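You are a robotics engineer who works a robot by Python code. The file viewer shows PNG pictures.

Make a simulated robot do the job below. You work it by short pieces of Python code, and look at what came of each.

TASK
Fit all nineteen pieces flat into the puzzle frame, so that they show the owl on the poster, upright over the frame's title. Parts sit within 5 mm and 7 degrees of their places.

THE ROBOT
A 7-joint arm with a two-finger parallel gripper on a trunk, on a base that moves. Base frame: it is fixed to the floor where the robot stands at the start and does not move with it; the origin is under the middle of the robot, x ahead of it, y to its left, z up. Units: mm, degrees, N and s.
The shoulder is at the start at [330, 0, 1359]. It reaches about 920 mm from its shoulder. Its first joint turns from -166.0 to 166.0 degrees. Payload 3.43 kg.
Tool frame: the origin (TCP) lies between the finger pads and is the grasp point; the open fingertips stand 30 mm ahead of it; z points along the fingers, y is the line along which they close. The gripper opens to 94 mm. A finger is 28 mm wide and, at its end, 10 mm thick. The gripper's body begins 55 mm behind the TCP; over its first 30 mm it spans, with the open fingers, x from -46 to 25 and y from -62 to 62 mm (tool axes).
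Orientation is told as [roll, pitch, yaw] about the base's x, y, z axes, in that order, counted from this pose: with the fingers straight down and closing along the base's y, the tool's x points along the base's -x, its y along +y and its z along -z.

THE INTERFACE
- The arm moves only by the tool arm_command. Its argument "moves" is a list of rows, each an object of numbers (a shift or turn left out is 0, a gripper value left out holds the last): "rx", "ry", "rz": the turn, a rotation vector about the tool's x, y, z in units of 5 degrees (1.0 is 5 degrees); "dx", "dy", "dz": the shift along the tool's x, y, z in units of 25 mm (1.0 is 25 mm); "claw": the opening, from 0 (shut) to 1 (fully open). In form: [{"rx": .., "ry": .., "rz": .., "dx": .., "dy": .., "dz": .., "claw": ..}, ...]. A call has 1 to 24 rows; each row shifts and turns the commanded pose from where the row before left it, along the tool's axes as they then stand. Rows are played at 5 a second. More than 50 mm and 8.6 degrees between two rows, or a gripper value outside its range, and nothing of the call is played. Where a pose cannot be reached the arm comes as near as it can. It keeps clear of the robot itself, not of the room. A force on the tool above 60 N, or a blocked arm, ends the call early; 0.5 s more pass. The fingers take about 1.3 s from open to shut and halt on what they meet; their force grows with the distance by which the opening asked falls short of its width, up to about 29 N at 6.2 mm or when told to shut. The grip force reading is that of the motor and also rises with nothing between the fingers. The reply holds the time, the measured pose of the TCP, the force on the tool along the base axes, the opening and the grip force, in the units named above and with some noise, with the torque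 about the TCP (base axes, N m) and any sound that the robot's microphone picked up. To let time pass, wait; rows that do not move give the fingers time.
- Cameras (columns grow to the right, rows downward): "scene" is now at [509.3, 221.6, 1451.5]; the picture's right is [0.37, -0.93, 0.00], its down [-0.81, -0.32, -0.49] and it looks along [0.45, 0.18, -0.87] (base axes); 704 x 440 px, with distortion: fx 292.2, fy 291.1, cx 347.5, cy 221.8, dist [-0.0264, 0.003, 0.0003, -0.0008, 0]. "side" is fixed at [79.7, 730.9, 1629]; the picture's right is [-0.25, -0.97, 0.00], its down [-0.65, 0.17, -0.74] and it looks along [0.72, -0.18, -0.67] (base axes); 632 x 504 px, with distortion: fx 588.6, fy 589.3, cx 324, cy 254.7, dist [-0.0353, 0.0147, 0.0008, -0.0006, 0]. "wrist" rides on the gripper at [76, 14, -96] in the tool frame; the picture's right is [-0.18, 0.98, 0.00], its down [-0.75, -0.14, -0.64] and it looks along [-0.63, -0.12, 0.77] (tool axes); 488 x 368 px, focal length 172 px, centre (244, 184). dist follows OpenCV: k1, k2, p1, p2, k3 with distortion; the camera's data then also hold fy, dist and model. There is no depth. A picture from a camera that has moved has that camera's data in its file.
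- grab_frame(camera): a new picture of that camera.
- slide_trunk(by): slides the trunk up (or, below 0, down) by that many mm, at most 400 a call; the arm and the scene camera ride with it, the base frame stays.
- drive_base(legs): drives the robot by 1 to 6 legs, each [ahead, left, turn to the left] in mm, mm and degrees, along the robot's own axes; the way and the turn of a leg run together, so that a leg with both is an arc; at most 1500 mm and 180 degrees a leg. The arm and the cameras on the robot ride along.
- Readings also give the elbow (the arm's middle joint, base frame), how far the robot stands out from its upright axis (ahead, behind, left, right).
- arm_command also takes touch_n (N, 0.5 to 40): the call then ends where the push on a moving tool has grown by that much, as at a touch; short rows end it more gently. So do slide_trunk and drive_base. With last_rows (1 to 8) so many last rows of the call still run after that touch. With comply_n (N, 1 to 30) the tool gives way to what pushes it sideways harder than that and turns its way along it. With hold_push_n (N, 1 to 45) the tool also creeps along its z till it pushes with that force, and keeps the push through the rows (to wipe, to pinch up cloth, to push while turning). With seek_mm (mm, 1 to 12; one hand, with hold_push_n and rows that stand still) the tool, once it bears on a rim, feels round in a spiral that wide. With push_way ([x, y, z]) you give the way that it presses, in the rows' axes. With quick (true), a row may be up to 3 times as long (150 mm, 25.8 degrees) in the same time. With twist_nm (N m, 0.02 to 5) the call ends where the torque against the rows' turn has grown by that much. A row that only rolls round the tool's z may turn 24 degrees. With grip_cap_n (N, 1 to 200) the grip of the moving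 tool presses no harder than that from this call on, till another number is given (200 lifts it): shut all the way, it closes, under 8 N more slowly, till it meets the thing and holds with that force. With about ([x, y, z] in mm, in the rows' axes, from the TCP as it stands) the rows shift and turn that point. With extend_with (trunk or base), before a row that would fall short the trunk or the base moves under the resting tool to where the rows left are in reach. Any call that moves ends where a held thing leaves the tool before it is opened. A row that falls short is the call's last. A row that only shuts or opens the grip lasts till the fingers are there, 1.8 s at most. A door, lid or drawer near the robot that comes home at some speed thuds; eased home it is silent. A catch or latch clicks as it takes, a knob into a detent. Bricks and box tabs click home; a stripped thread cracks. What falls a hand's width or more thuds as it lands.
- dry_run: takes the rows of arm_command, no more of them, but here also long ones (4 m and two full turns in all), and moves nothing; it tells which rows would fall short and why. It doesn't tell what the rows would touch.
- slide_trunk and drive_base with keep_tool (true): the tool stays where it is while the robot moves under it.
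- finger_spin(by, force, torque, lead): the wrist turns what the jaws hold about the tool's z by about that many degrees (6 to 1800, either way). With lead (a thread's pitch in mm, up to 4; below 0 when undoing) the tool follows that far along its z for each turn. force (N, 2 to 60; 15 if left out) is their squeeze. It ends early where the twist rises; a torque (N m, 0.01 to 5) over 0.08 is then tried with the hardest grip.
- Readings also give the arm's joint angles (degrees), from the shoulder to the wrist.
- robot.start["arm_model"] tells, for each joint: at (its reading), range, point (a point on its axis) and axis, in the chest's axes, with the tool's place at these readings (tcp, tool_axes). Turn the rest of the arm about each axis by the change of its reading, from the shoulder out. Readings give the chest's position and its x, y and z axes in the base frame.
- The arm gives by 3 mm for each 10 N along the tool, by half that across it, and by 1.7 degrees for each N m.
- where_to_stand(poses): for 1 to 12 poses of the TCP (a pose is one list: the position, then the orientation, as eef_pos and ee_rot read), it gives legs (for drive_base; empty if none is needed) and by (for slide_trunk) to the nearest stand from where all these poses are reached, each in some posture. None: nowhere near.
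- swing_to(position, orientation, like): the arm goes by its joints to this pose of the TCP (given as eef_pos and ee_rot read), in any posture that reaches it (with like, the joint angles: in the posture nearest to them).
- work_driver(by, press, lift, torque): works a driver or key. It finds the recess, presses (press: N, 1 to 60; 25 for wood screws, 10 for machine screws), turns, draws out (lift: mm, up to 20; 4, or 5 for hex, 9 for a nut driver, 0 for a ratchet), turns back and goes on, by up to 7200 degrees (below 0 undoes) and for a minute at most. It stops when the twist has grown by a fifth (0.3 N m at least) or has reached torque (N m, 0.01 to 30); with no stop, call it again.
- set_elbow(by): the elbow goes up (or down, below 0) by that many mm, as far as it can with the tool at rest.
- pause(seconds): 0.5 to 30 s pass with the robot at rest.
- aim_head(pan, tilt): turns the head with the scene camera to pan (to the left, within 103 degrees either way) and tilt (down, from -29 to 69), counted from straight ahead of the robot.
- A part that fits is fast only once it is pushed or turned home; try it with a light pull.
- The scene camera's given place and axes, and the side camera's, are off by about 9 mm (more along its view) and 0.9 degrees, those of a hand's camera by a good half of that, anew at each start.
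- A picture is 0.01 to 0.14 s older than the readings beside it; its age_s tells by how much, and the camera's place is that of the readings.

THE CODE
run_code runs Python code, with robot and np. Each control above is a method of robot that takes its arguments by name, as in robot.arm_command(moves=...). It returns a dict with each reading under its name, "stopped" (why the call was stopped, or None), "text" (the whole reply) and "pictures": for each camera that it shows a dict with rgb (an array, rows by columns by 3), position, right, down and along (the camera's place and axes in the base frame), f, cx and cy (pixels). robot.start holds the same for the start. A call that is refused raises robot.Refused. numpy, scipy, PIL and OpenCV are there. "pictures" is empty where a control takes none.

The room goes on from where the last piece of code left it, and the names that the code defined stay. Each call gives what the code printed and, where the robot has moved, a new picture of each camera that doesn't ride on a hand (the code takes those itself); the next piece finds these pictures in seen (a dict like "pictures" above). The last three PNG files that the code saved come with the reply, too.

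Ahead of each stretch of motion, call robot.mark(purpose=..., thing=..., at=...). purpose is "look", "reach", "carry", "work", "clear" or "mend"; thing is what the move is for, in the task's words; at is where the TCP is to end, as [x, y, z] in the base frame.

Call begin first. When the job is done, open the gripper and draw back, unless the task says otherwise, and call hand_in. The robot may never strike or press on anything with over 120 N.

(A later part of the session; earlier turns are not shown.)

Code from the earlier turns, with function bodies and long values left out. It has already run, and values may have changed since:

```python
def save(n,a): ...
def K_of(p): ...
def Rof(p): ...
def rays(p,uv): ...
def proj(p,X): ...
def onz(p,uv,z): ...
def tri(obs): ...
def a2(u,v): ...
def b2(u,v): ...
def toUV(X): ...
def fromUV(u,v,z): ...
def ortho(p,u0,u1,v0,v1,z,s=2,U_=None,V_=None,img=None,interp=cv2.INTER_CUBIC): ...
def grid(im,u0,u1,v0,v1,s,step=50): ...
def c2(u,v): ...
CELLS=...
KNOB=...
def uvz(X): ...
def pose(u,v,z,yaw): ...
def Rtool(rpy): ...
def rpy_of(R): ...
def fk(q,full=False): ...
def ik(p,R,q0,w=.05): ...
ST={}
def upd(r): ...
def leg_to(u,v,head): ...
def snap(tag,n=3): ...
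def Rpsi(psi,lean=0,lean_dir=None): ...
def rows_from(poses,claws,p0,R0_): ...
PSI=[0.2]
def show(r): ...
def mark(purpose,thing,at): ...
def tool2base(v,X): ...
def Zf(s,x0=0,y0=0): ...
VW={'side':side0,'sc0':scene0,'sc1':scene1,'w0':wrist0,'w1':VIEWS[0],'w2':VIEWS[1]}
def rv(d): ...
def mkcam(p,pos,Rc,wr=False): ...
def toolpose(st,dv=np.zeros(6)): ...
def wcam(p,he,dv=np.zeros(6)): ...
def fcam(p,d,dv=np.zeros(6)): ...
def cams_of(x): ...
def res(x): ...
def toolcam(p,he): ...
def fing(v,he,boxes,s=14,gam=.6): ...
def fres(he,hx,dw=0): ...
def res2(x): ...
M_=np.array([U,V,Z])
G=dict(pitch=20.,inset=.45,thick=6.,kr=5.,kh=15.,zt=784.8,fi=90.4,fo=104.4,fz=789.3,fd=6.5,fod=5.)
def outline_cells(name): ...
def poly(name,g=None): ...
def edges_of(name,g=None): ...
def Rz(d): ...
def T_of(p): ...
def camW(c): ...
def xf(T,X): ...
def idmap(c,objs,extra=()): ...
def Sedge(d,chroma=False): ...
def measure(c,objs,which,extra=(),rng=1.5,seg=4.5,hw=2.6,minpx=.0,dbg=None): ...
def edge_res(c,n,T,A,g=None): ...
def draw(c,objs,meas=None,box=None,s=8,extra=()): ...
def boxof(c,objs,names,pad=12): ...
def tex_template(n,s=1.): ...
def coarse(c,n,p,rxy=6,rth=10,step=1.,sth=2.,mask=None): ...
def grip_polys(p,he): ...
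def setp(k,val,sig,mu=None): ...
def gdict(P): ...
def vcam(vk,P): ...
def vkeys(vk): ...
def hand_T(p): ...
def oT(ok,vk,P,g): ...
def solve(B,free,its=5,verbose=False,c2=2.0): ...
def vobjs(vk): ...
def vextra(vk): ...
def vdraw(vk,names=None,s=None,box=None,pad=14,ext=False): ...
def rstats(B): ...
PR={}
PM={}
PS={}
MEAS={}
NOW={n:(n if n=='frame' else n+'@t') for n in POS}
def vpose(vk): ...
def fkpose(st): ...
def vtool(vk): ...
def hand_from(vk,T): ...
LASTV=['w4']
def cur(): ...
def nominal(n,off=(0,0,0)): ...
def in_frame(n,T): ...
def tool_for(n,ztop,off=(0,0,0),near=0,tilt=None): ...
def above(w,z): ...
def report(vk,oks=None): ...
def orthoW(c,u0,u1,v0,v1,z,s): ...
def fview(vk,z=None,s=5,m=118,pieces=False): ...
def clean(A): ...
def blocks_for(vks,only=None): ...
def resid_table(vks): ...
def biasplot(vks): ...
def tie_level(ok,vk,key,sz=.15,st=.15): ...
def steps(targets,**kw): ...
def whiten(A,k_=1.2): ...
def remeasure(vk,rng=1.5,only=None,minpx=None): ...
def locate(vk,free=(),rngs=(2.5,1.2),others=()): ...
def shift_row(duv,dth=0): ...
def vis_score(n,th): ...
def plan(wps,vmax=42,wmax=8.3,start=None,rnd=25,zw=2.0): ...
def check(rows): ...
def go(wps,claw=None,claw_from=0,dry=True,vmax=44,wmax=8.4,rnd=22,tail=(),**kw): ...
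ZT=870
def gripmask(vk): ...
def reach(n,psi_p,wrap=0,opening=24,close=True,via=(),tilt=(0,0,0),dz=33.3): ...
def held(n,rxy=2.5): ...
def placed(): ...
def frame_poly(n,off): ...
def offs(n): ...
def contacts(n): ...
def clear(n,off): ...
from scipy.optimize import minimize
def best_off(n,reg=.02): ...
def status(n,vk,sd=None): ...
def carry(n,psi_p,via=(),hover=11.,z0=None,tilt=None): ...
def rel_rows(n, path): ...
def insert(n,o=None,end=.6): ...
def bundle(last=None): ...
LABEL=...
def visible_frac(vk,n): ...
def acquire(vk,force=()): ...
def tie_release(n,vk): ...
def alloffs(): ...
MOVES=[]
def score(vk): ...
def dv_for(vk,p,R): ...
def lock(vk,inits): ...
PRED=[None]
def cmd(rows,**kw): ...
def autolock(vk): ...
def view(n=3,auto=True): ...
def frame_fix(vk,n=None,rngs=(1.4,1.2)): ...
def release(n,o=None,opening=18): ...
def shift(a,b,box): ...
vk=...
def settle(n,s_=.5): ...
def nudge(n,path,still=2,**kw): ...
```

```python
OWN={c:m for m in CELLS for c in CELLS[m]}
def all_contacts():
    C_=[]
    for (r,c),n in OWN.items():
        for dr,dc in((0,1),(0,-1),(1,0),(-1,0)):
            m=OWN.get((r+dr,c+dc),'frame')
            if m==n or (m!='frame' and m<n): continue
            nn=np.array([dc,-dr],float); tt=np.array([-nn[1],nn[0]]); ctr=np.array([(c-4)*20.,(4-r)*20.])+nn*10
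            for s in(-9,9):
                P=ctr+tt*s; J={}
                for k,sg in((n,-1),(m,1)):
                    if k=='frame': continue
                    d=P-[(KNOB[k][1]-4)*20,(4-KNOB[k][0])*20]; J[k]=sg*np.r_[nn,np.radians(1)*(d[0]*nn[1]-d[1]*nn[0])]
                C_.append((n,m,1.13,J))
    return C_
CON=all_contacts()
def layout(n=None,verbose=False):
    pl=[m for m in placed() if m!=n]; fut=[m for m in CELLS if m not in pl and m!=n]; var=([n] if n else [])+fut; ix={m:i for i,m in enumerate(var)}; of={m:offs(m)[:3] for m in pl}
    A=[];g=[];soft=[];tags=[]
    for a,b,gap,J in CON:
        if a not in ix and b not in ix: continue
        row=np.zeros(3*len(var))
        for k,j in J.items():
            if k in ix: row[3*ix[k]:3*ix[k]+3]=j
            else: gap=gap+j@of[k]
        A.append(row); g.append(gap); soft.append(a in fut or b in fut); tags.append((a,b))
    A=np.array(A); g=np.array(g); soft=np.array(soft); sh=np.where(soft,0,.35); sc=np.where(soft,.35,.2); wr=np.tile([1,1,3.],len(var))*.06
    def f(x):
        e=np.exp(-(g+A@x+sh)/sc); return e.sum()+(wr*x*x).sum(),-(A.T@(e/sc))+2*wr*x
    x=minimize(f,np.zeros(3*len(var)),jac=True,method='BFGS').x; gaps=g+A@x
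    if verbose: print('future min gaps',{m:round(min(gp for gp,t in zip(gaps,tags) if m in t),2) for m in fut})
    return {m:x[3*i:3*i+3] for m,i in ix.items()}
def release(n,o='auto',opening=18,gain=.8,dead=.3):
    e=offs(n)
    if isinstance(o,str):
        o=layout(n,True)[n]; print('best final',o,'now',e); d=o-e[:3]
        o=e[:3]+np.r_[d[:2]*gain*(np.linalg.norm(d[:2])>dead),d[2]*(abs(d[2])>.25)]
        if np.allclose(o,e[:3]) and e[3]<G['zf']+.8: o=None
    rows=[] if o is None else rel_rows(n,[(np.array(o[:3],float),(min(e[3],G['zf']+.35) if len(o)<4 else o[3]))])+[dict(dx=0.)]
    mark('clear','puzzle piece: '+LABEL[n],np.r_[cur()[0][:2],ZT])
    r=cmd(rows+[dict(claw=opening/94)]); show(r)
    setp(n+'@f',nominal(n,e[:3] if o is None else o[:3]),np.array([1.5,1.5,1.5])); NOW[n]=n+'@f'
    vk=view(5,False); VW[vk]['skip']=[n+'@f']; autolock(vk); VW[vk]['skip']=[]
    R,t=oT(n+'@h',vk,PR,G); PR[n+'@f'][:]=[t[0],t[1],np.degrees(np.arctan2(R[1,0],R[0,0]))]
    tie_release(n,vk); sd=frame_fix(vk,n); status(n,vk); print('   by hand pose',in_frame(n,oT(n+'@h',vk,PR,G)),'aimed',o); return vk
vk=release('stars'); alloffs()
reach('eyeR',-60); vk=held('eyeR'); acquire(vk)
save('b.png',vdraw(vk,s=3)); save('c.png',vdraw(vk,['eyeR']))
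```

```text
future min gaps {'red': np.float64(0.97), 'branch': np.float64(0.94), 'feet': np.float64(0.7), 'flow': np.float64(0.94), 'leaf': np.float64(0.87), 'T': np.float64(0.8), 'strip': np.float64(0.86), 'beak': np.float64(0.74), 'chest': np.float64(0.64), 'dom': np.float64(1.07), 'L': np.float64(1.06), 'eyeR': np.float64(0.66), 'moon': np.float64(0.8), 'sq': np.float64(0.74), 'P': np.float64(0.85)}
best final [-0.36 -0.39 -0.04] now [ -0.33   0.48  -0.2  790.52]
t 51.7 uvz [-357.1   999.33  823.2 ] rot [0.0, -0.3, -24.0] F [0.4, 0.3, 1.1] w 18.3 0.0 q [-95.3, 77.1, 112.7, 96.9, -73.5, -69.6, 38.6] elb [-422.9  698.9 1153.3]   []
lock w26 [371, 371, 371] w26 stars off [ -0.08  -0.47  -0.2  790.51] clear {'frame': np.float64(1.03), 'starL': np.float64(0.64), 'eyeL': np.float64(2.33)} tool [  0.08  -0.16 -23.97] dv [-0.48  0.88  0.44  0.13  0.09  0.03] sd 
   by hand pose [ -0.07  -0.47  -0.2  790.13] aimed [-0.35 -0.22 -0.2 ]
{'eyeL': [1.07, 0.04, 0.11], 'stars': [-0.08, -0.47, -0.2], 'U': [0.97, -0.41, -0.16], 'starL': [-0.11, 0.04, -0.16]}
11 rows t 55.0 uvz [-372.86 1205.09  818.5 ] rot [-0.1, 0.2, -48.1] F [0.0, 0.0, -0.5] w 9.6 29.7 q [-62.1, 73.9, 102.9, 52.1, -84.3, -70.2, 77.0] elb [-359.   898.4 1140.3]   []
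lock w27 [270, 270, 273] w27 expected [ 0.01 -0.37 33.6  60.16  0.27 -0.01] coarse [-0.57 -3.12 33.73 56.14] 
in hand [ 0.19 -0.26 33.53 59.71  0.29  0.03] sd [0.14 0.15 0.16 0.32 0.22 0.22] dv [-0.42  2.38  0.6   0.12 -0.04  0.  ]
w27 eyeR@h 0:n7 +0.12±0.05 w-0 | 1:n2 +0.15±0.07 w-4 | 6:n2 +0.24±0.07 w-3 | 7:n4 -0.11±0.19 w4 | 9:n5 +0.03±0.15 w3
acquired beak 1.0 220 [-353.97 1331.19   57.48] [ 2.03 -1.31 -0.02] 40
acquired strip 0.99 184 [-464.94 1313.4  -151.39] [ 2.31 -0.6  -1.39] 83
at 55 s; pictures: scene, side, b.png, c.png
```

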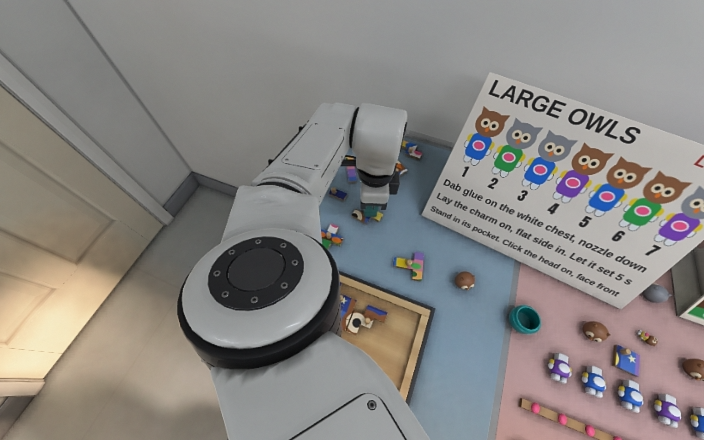

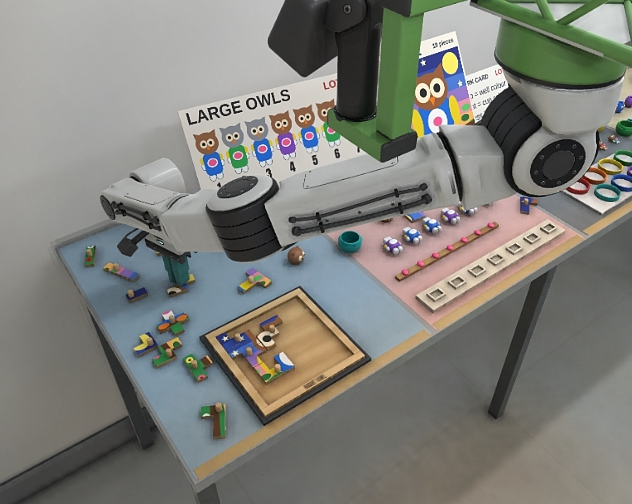

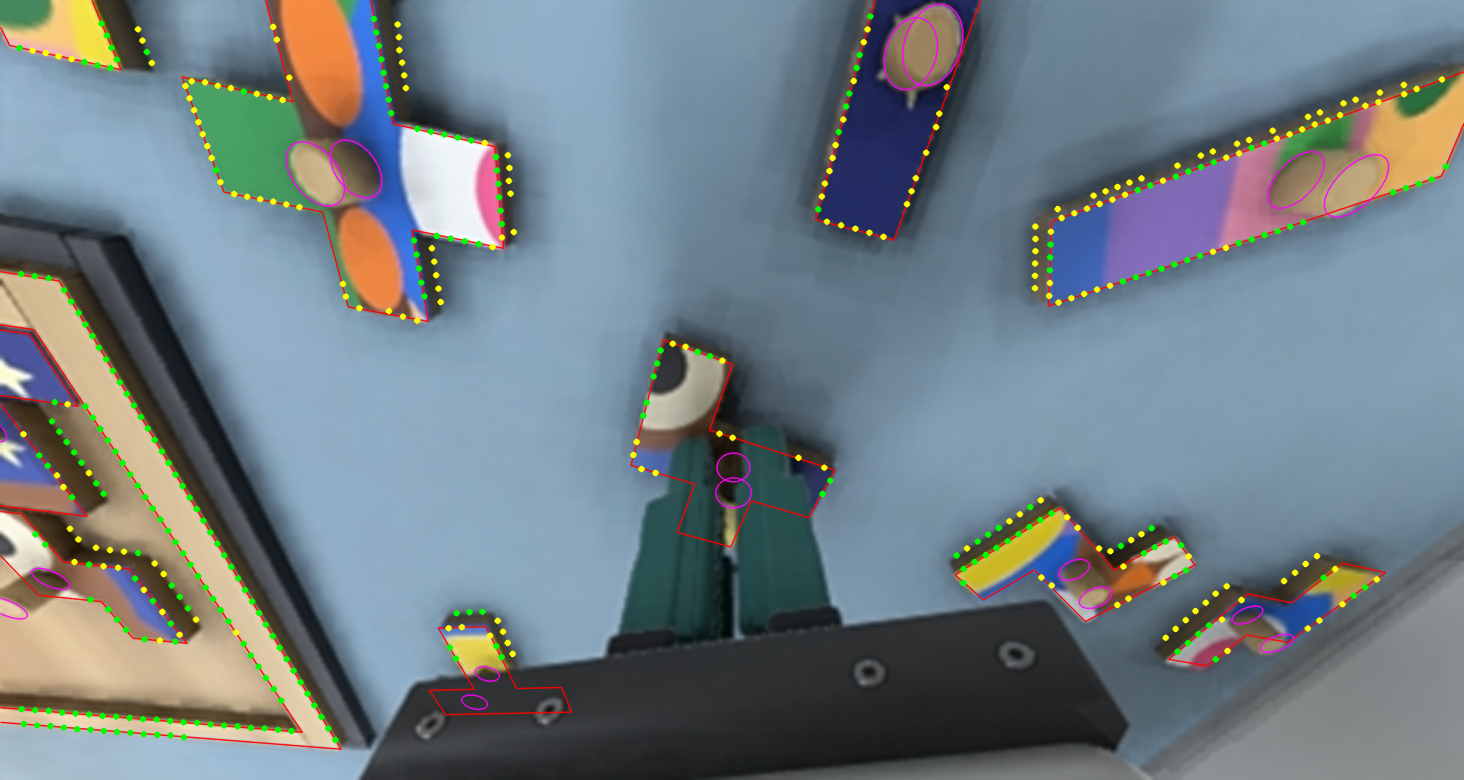

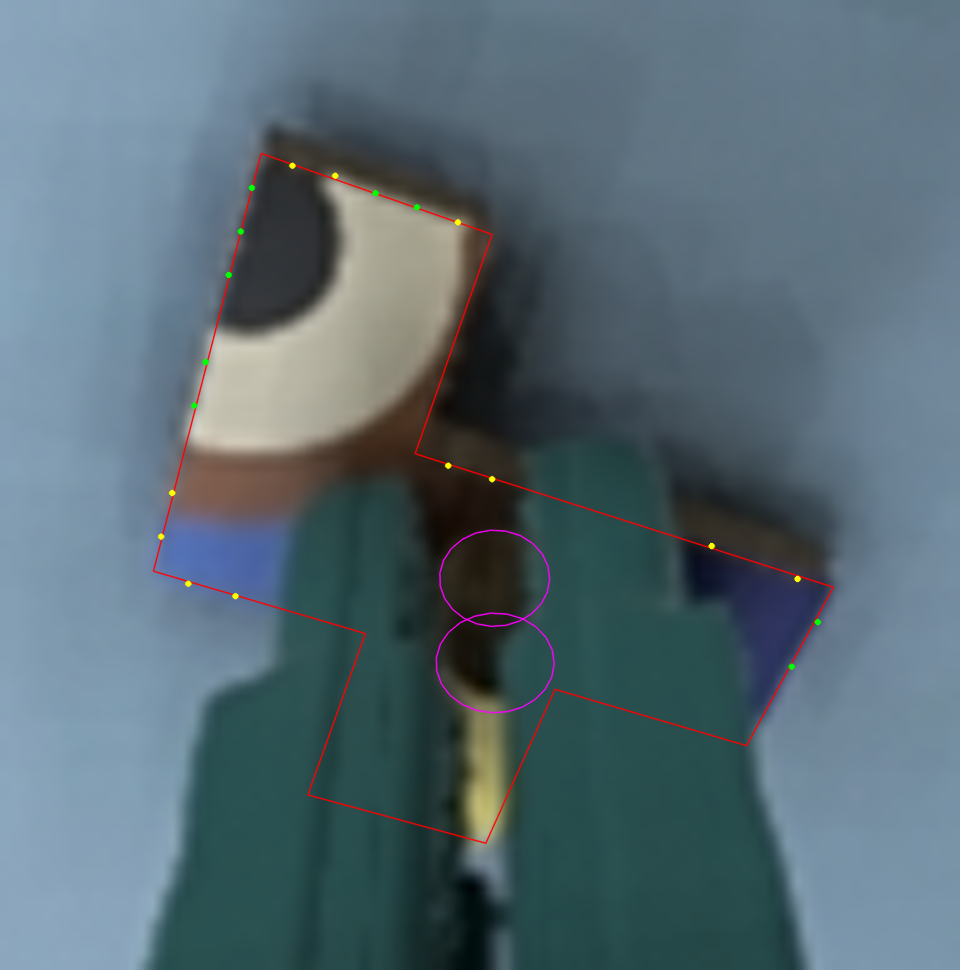

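```python
def carry(n,psi_p,via=(),hover=11.,z0=None,tilt=None,o=None):
    o=best_off(n) if o is None else np.array(o,float); AIM[n]=o
    tg=tool_for(n,G['zf']+hover,o,psi_p,tilt); mark('carry','puzzle piece: '+LABEL[n],tool_for(n,G['zf'],(0,0,0),psi_p,tilt)[0]); p0,_=cur()
    print('aim',o,clear(n,o))
    go(([(np.r_[p0[:2],ZT],PSI[0])] if z0 is None else z0)+list(via)+[above(tg,ZT),tg],tail=[dict(dx=0.)])
    vk=view(5); sd=frame_fix(vk,n); status(n,vk); return vk
AIM={}
def insert(n,o=None,end=.7):
    o=AIM[n] if o is None else np.array(o,float); z=offs(n)[3]; zf=G['zf']; zs=[min(z,zf+10.4),zf+9.2,zf+8,zf+6.8,zf+5.2,zf+3.2,zf+1.6,zf+end]
    zs=[zs[0]]+[q for q in zs[1:] if q<zs[0]-.3]
    print('aim',o,clear(n,o)); return nudge(n,[(o,q) for q in zs],touch_n=3)
vk=carry('eyeR',-60,o=(2.2,-.9,0)); save('b.png',vdraw(vk,s=3))
r=insert('eyeR')
```

```text
aim [ 2.2 -0.9  0. ] {'frame': np.float64(2.03), 'eyeL': np.float64(2.13)}
12 rows t 57.6 uvz [-253.72  998.84  835.3 ] rot [-0.1, 0.0, -38.2] F [-0.1, 0.9, -0.6] w 9.6 28.8 q [-89.0, 78.1, 114.9, 110.5, -69.3, -71.7, 32.5] elb [-418.9  739.5 1157.6]   []
lock w28 [267, 266, 266] w28 eyeR off [  3.05  -0.25  -0.03 802.89] clear {'frame': np.float64(1.38), 'eyeL': np.float64(1.47)} tool [ -0.11  -0.1  -38.17] dv [ 0.03  1.47  1.1  -0.07 -0.07  0.03] sd 
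   hand [ 0.19 -0.29 33.51 59.73  0.31  0.  ]
aim [ 2.2 -0.9  0. ] {'frame': np.float64(2.03), 'eyeL': np.float64(2.13)}
t 59.7 uvz [-255.46  997.7   824.4 ] rot [-0.1, -0.1, -38.2] F [0.2, 0.5, 0.1] w 9.6 28.9 q [-89.1, 77.0, 115.9, 109.4, -68.2, -70.9, 33.0] elb [-419.7  736.3 1151.5]   []
lock w29 [275, 275, 275] w29 eyeR off [  1.94  -1.52  -0.1  790.58] clear {'frame': np.float64(2.64), 'eyeL': np.float64(1.97)} tool [ -0.07  -0.13 -38.18] dv [ 0.13  0.86 -0.32  0.   -0.04  0.02] sd 
   hand [ 0.18 -0.33 33.49 59.67  0.31 -0.  ]
   cmd [ -0.85  -0.65   0.03 -11.68] err [-0.28 -0.59 -0.04 -0.64] dq [-0.1 -1.1  1.  -1.1  1.1  0.8  0.5]
at 60 s; pictures: scene, side, b.png
```

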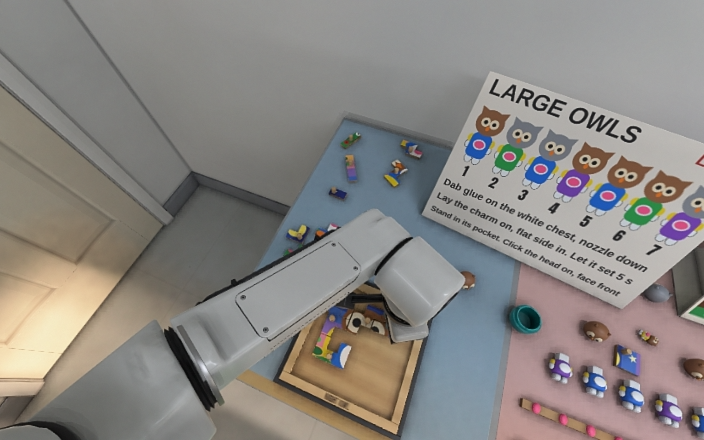

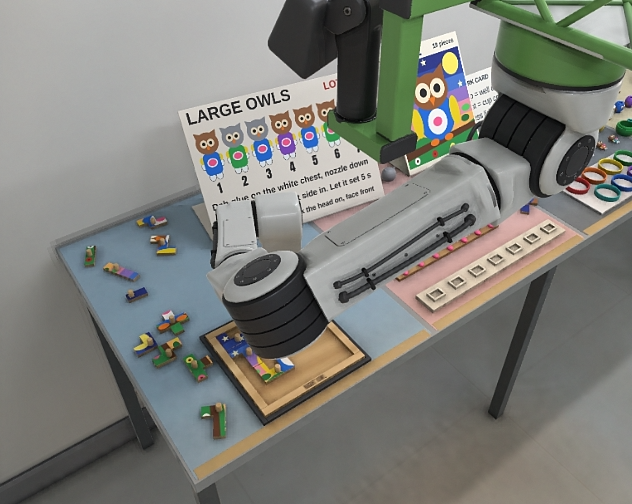

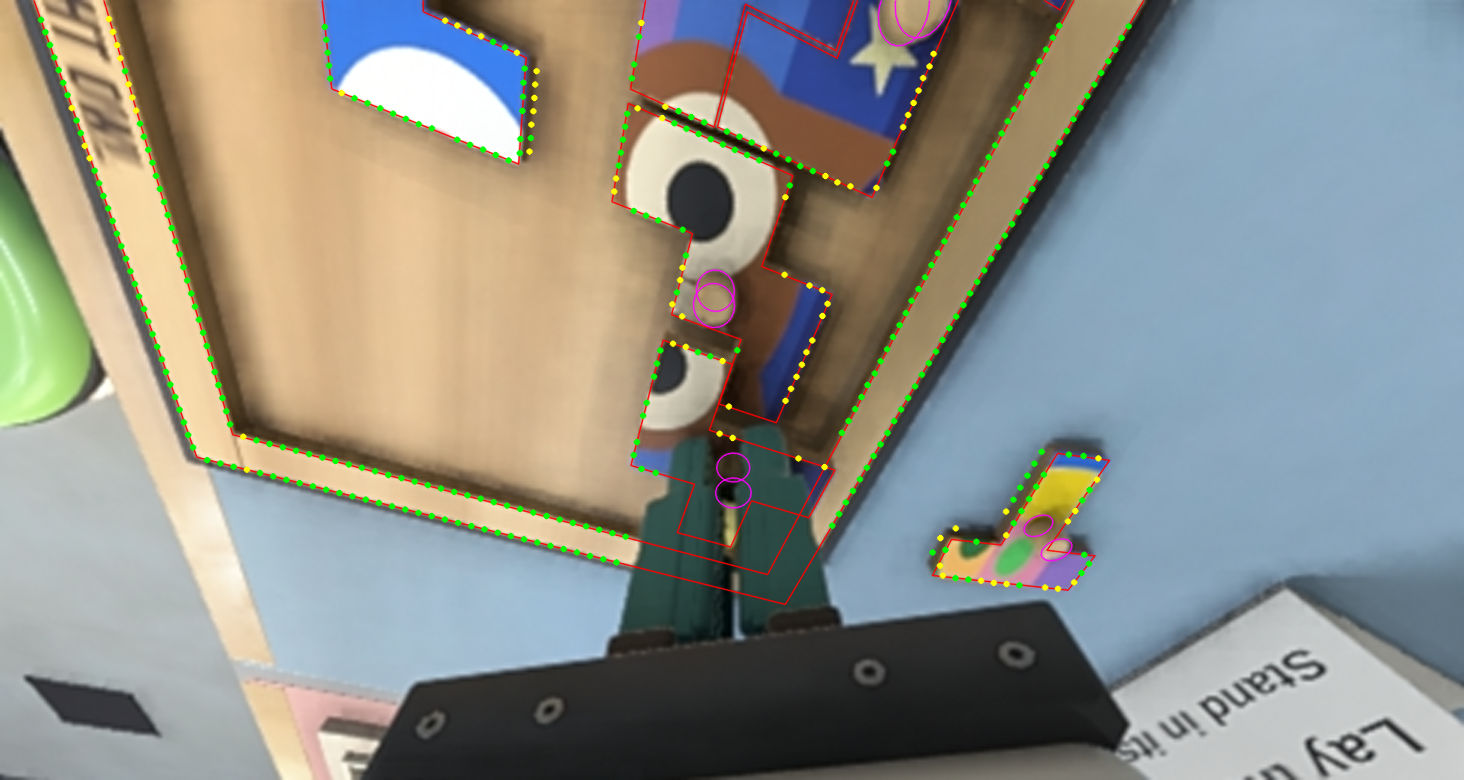

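```python
RN=[1]
def renew(m,vk,d=(0,0,0),sig=(1.,1.,1.)):
    old=NOW[m]; RN[0]+=1; k=f'{m}@f{RN[0]}'; setp(k,PR[old]+np.array(d,float),np.array(sig)); NOW[m]=k
    VW[vk]['inst']=[k if o==old else o for o in VW[vk]['inst']]; MEAS.get(vk,{}).pop(old,None); return k
def check_moves(vk,skip=()):
    out=[]
    for m in placed():
        if m in skip: continue
        k=NOW[m]; keep=(PR[k].copy(),PM[k].copy(),PS[k].copy(),MEAS[vk].get(k))
        PM[k]=PR[k].copy(); PS[k]=np.array([.7,.7,.8])
        for rng in(2.2,1.3):
            remeasure(vk,rng,only=[k]); B=blocks_for([vk],only=[k])
            if not B: break
            sd=solve(B,[k],its=4)
        d=PR[k]-keep[0]; new=PR[k].copy(); PR[k],PM[k],PS[k]=keep[:3]
        if keep[3] is not None: MEAS[vk][k]=keep[3]
        else: MEAS[vk].pop(k,None)
        if not B: continue
        z=np.abs(d)/(sd[k]+.03); flag=bool(((z>2.6)&(np.abs(d)>[.35,.35,.5])).any()); out.append(f'{m}{"!" if flag else ""} {d} ±{sd[k].max():.2f}')
        if flag: k2=renew(m,vk,d,(.5,.5,.6)); PM[k2]=keep[0]+d*.5; remeasure(vk,1.3,only=[k2]); solve(blocks_for([vk],only=[k2]),[k2],its=3)
    print('   this view:','; '.join(out))
def slide(n,path,moved=(),**kw):
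    rows=rel_rows(n,path)+[dict(dx=0.)]*2; r=cmd(rows,**kw); show(r)
    vk=view(5,False); VW[vk]['skip']=[NOW[m] for m in placed()]; autolock(vk); VW[vk]['skip']=[]
    for m,d in dict(moved).items():
        k=renew(m,vk,d)
        for rng in(2.5,1.3): remeasure(vk,rng,only=[k]); solve(blocks_for([vk],only=[k]),[k],its=4)
    check_moves(vk,dict(moved)); frame_fix(vk,n); status(n,vk); alloffs(); return vk
z=790.75
vk=slide('eyeR',[(np.array([.9,-.3,0]),z),(np.array([-.2,-.2,0]),z),(np.array([-1.05,-.15,0]),z)],moved={'eyeL':(-1,0,0)})
save('c.png',vdraw(vk,['eyeR','eyeL'],pad=25))
```

```text
t 60.8 uvz [-257.86  999.51  824.9 ] rot [-0.1, 0.0, -38.1] F [0.0, -0.8, 0.9] w 9.6 28.7 q [-89.0, 77.1, 115.8, 108.9, -68.4, -70.8, 33.5] elb [-421.   735.8 1150.1]   []
lock w30 [195, 195, 195]    this view: stars [ 0.08 -0.12  0.35] ±0.23; U [ 0.05 -0.01 -0.06] ±0.10; starL [-0.   -0.17  0.12] ±0.70
w30 eyeR off [ -0.65  -0.09  -0.11 790.18] clear {'frame': np.float64(1.2), 'eyeL': np.float64(0.25)} tool [ -0.09  -0.1  -38.16] dv [-0.24  0.92 -1.24 -0.06 -0.09 -0.06] sd 
   hand [ 0.18 -0.36 33.49 59.64  0.32 -0.01]
{'eyeL': [0.22, -0.06, -0.04], 'stars': [-0.22, -0.37, -0.29], 'U': [0.97, -0.41, -0.17], 'starL': [-0.1, 0.02, -0.17]}
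at 61 s; pictures: scene, side, c.png
```

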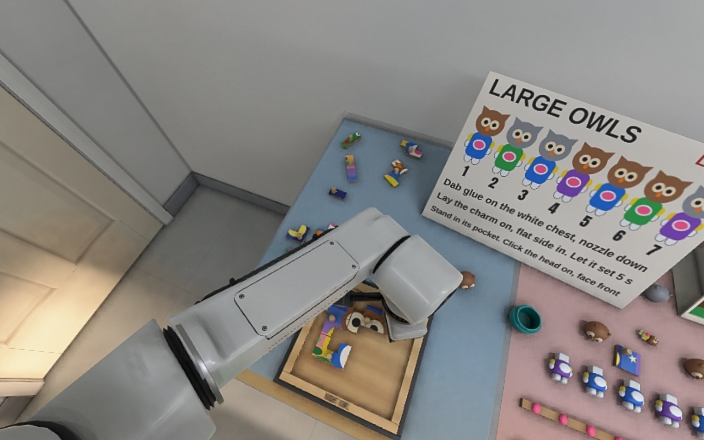

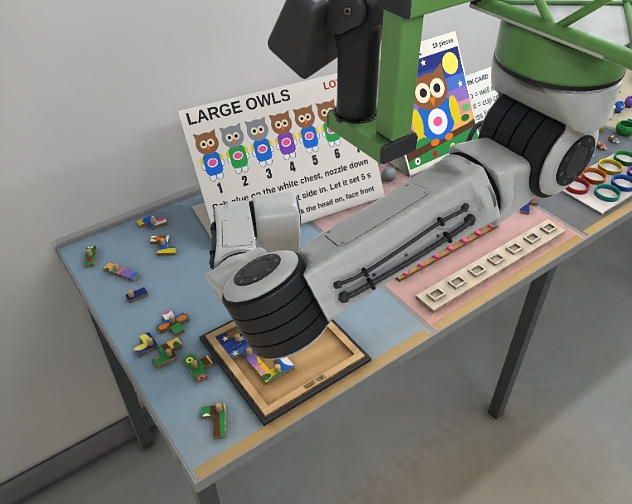

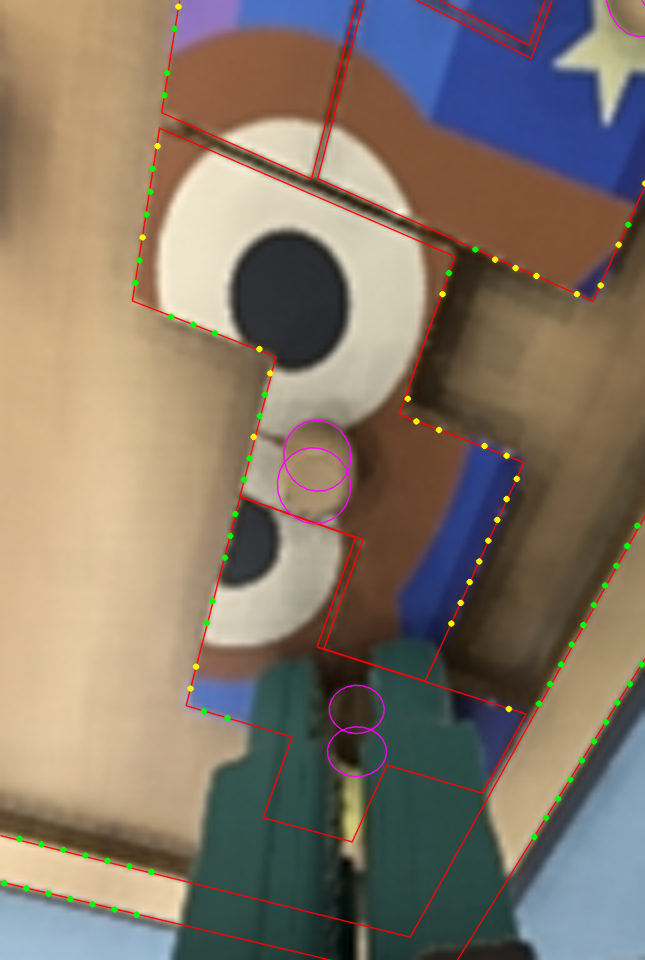

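```python
CON=[(a,b,1.05,J) for a,b,g,J in CON]
vk=release('eyeR'); alloffs()
reach('leaf',-30); vk=held('leaf'); acquire(vk)
save('b.png',vdraw(vk,s=3)); save('c.png',vdraw(vk,['leaf']))
```

```text
future min gaps {'red': np.float64(0.88), 'branch': np.float64(0.87), 'feet': np.float64(0.62), 'flow': np.float64(0.86), 'leaf': np.float64(0.79), 'T': np.float64(0.69), 'strip': np.float64(0.78), 'beak': np.float64(0.59), 'chest': np.float64(0.55), 'dom': np.float64(0.98), 'L': np.float64(0.98), 'moon': np.float64(0.91), 'sq': np.float64(0.84), 'P': np.float64(0.77)}
best final [-0.22  0.28 -0.22] now [ -0.65  -0.09  -0.11 790.18]
t 61.9 uvz [-258.23  999.66  825.2 ] rot [-0.2, 0.0, -38.2] F [-0.1, 0.1, 0.0] w 17.9 0.1 q [-89.1, 77.1, 115.7, 108.8, -68.4, -70.8, 33.5] elb [-421.   735.8 1150.1]   []
lock w31 [253, 253, 253] w31 eyeR off [ -1.07   0.03  -0.13 790.51] clear {'frame': np.float64(1.08), 'eyeL': np.float64(0.07)} tool [ -0.09  -0.12 -38.18] dv [-0.19  0.86 -1.27  0.01 -0.16  0.02] sd 
   by hand pose [ -0.94   0.09  -0.14 790.44] aimed [-0.3   0.2  -0.11]
{'eyeR': [-1.07, 0.03, -0.13], 'eyeL': [-0.03, -0.06, -0.06], 'stars': [-0.18, -0.37, -0.3], 'U': [0.97, -0.4, -0.17], 'starL': [-0.1, 0.02, -0.18]}
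14 rows t 65.5 uvz [-471.65 1044.69  819.2 ] rot [0.0, 0.0, -99.1] F [0.5, 0.3, -0.4] w 9.2 29.0 q [-87.4, 78.7, 112.4, 69.6, -86.6, -65.2, 135.8] elb [-419.7  750.8 1165.8]   []
lock w32 [72, 72, 72] w32 expected [-0.46 -0.5  32.81 29.94 -0.04 -0.02] coarse [ 0.22 -0.08 32.81 27.94] 
in hand [-0.56 -0.15 32.8  30.21 -0.04  0.03] sd [0.18 0.16 0.2  0.31 0.22 0.22] dv [ 0.03  1.92 -0.89 -0.04 -0.02 -0.19]
w32 leaf@h 0:n3 +0.00±0.18 w3 | 1:n4 +0.07±0.09 w3 | 2:n4 +0.10±0.28 w2 | 3:n3 -0.08±0.02 w-4 | 6:n4 +0.03±0.14 w-4 | 7:n7 -0.03±0.27 w2
at 66 s; pictures: scene, side, b.png, c.png
```

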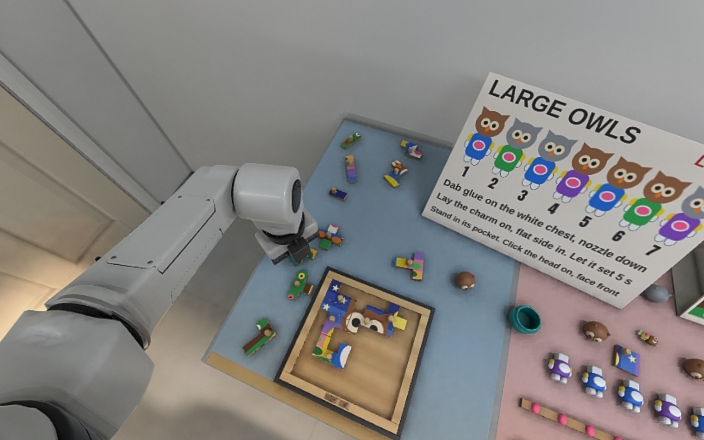

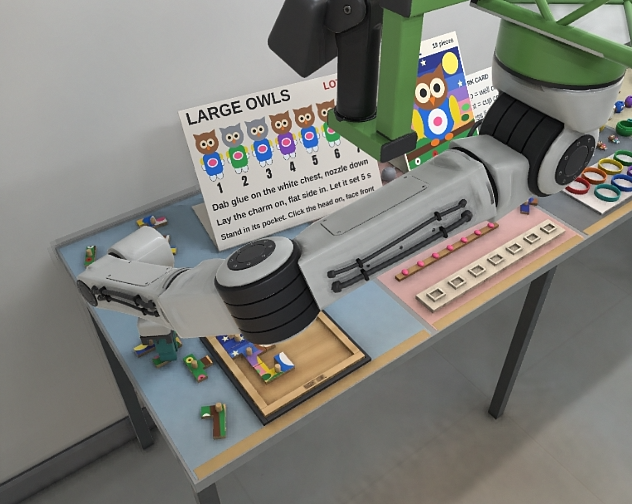

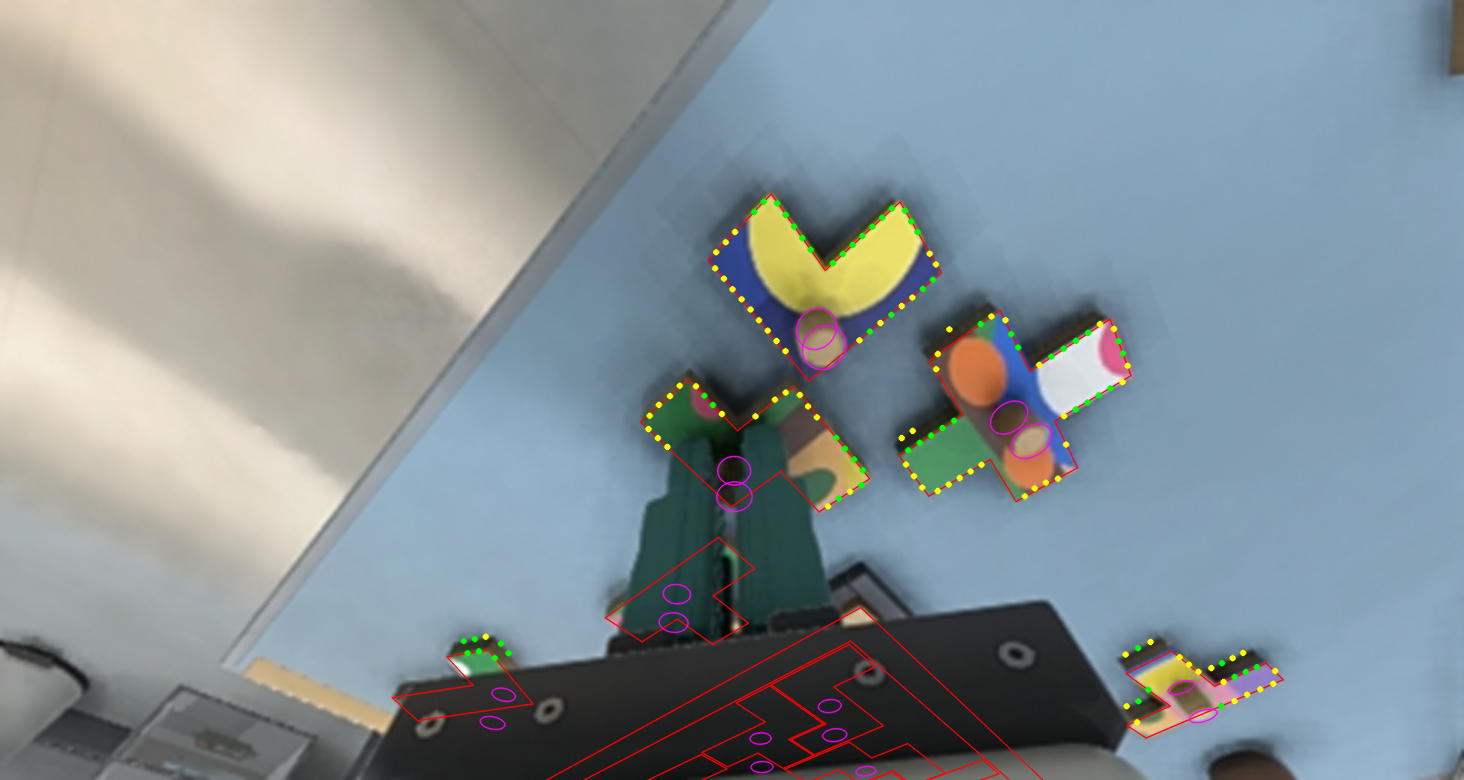

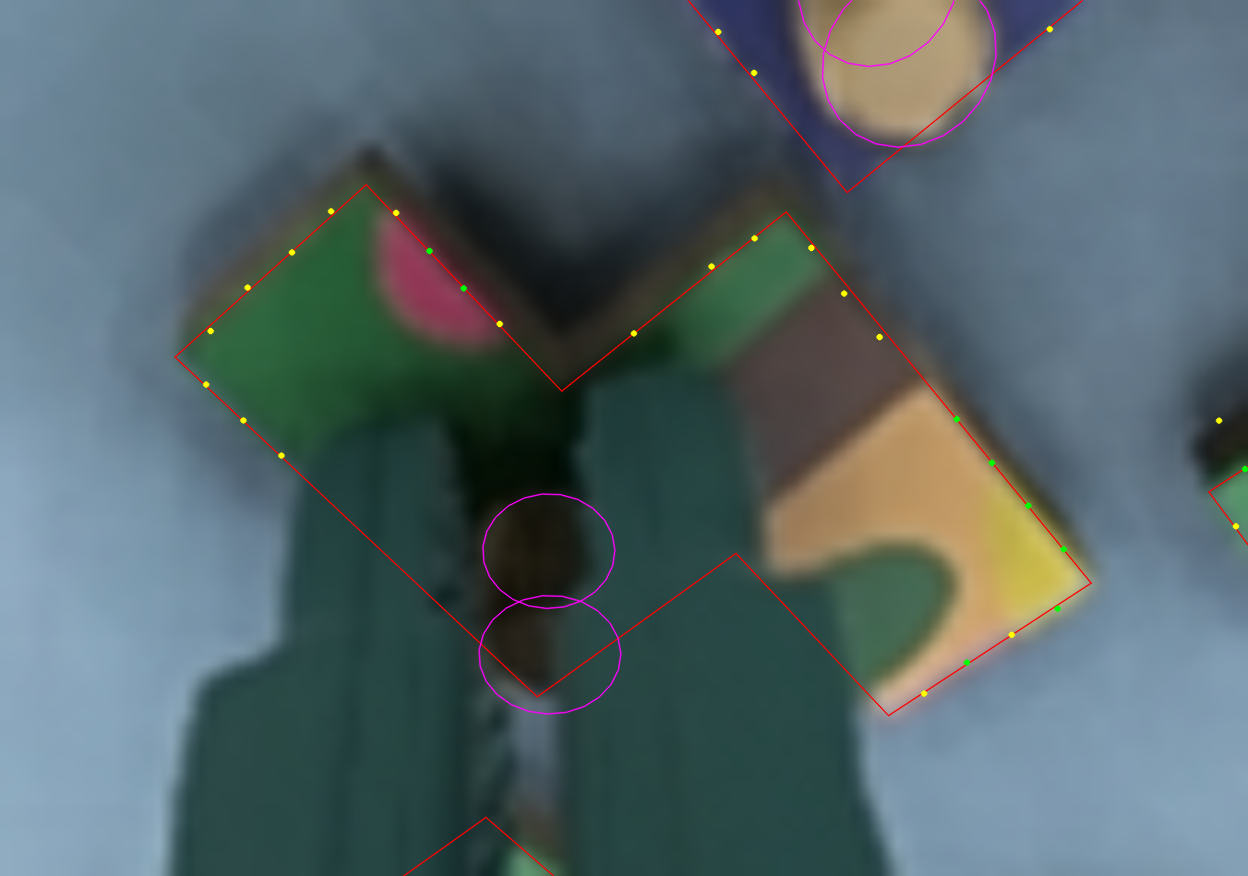

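```python
FILT={}
def rel_rows(n,path):
    vk=LASTV[0]; e=in_frame(n,vobjs(vk)[n])
    if n in FILT: e=np.r_[FILT[n][:3],e[3]]
    p0,Rc=cur(); piv=M_.T@vobjs(vk)[n][1]; poses=[]
    for o,z in path:
        dR=Rz(o[2]-e[2]); d=M_.T@Rz(PR['frame'][2])@np.array([o[0]-e[0],o[1]-e[1],z-e[3]])
        poses.append((piv+d+dR@(p0-piv),dR@Rc))
    return rows_from(poses,[None]*len(poses),p0,Rc)
def filt(n,aim):
    e=offs(n)[:3]
    if offs(n)[3]<G['zf']+3: FILT[n]=e if n not in FILT else .5*e+.5*np.array(aim[:3])
    else: FILT.pop(n,None)
def nudge(n,path,still=2,**kw):
    a=LASTV[0]; rows=rel_rows(n,path)+[dict(dx=0.)]*still; e0=offs(n); q0=np.array(ST['joint angles'])
    r=cmd(rows,**kw); show(r)
    vk=view(4); check_moves(vk); sd=frame_fix(vk,n); e=status(n,vk)
    want=np.r_[path[-1][0],path[-1][1]]; print('   cmd',want-e0,'err',e-want,'dq',np.array(r['joint angles'])-q0); MOVES.append((n,a,vk,want-e0,e-want)); filt(n,want)
    return r
def release(n,o='auto',opening=18,dead=.25,via=()):
    e=offs(n); f=FILT.get(n,e[:3]); assert e[3]<G['zf']+1.8,'not down'
    if isinstance(o,str):
        o=layout(n,True)[n]; print('best final',o,'now',e,'filt',f); d=o-f
        o=f+np.r_[d[:2]*(np.linalg.norm(d[:2])>dead),d[2]*(abs(d[2])>.2)]
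        if np.allclose(o,f) and e[3]<G['zf']+.8: o=None
    z=min(e[3],G['zf']+.35)
    rows=[] if o is None else rel_rows(n,[(np.array(v_,float),z) for v_ in via]+[(np.array(o[:3],float),z)])+[dict(dx=0.)]
    mark('clear','puzzle piece: '+LABEL[n],np.r_[cur()[0][:2],ZT])
    r=cmd(rows+[dict(claw=opening/94)]); show(r)
    setp(n+'@f',nominal(n,e[:3] if o is None else o[:3]),np.array([1.5,1.5,1.5])); NOW[n]=n+'@f'
    vk=view(5,False); VW[vk]['skip']=[n+'@f']; autolock(vk); VW[vk]['skip']=[]
    R,t=oT(n+'@h',vk,PR,G); PR[n+'@f'][:]=[t[0],t[1],np.degrees(np.arctan2(R[1,0],R[0,0]))]
    tie_release(n,vk); check_moves(vk,[n]); sd=frame_fix(vk,n); status(n,vk); print('   by hand pose',in_frame(n,oT(n+'@h',vk,PR,G)),'aimed',o); alloffs(); return vk
def carry(n,psi_p,via=(),hover=11.,z0=None,tilt=None,o=None):
    o=best_off(n) if o is None else np.array(o,float); AIM[n]=o
    tg=tool_for(n,G['zf']+hover,o,psi_p,tilt); mark('carry','puzzle piece: '+LABEL[n],tool_for(n,G['zf'],(0,0,0),psi_p,tilt)[0]); p0,_=cur()
    print('aim',o,clear(n,o))
    go(([(np.r_[p0[:2],ZT],PSI[0])] if z0 is None else z0)+list(via)+[above(tg,ZT),tg],tail=[dict(dx=0.)])
    vk=view(5); check_moves(vk); sd=frame_fix(vk,n); status(n,vk); return vk
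vk=carry('leaf',-30,o=(-.9,1.,0)); save('b.png',vdraw(vk,s=3)); alloffs()
r=insert('leaf'); save('c.png',vdraw(LASTV[0],['leaf'],pad=25))
```

```text
aim [-0.9  1.   0. ] {'frame': np.float64(2.03)}
17 rows t 69.1 uvz [-216.68  878.34  834.3 ] rot [-0.1, 0.0, -8.6] F [0.5, -0.7, -0.6] w 9.2 29.2 q [-107.6, 74.2, 121.6, 130.1, -57.0, -77.9, -0.1] elb [-405.4  623.  1129.9]   []
lock w33 [197, 197, 197]    this view: eyeR [-0.06  0.02  0.01] ±0.36; eyeL [-0.25 -0.16  0.6 ] ±0.30; stars [-0.5   0.14  0.17] ±0.74; U [-0.02  0.06 -0.1 ] ±0.10; starL [-0.05 -0.29  0.27] ±0.24
w33 leaf off [  0.61  -0.01  -0.06 802.1 ] clear {'frame': np.float64(0.52)} tool [ 0.05  0.02 -8.6 ] dv [ 0.    1.3   0.61  0.15 -0.   -0.  ] sd 
   hand [-0.6  -0.16 32.81 30.13 -0.1  -0.01]
{'eyeR': [-1.08, 0.04, -0.13], 'eyeL': [-0.07, -0.07, 0.01], 'stars': [-0.19, -0.37, -0.3], 'U': [0.96, -0.4, -0.17], 'starL': [-0.1, 0.01, -0.17]}
aim [-0.9  1.   0. ] {'frame': np.float64(2.03)}
t 71.3 uvz [-218.89  880.62  824.9 ] rot [-0.1, 0.0, -8.6] F [0.8, 0.1, 0.2] w 9.2 28.9 q [-107.5, 73.5, 122.6, 128.6, -56.1, -77.0, 0.5] elb [-407.7  622.1 1123.5]   []
lock w34 [178, 178, 178]    this view: eyeR [ 0.02 -0.07 -0.13] ±0.39; eyeL [-0.18 -0.19  0.59] ±0.26; stars [-0.35  0.07 -0.09] ±0.75; U [-0.04  0.05 -0.07] ±0.08; starL [ 0.02 -0.3   0.13] ±0.26
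w34 leaf off [ -1.39   1.57  -0.1  791.38] clear {'frame': np.float64(2.51)} tool [-0.02  0.01 -8.65] dv [-0.59  0.88 -0.71  0.08  0.   -0.05] sd 
   hand [-0.63 -0.15 32.81 30.15 -0.12  0.  ]
   cmd [ -1.51   1.01   0.06 -10.89] err [-0.49  0.57 -0.1   0.18] dq [ 0.1 -0.7  1.  -1.5  0.9  0.9  0.6]
at 71 s; pictures: scene, side, b.png, c.png
```

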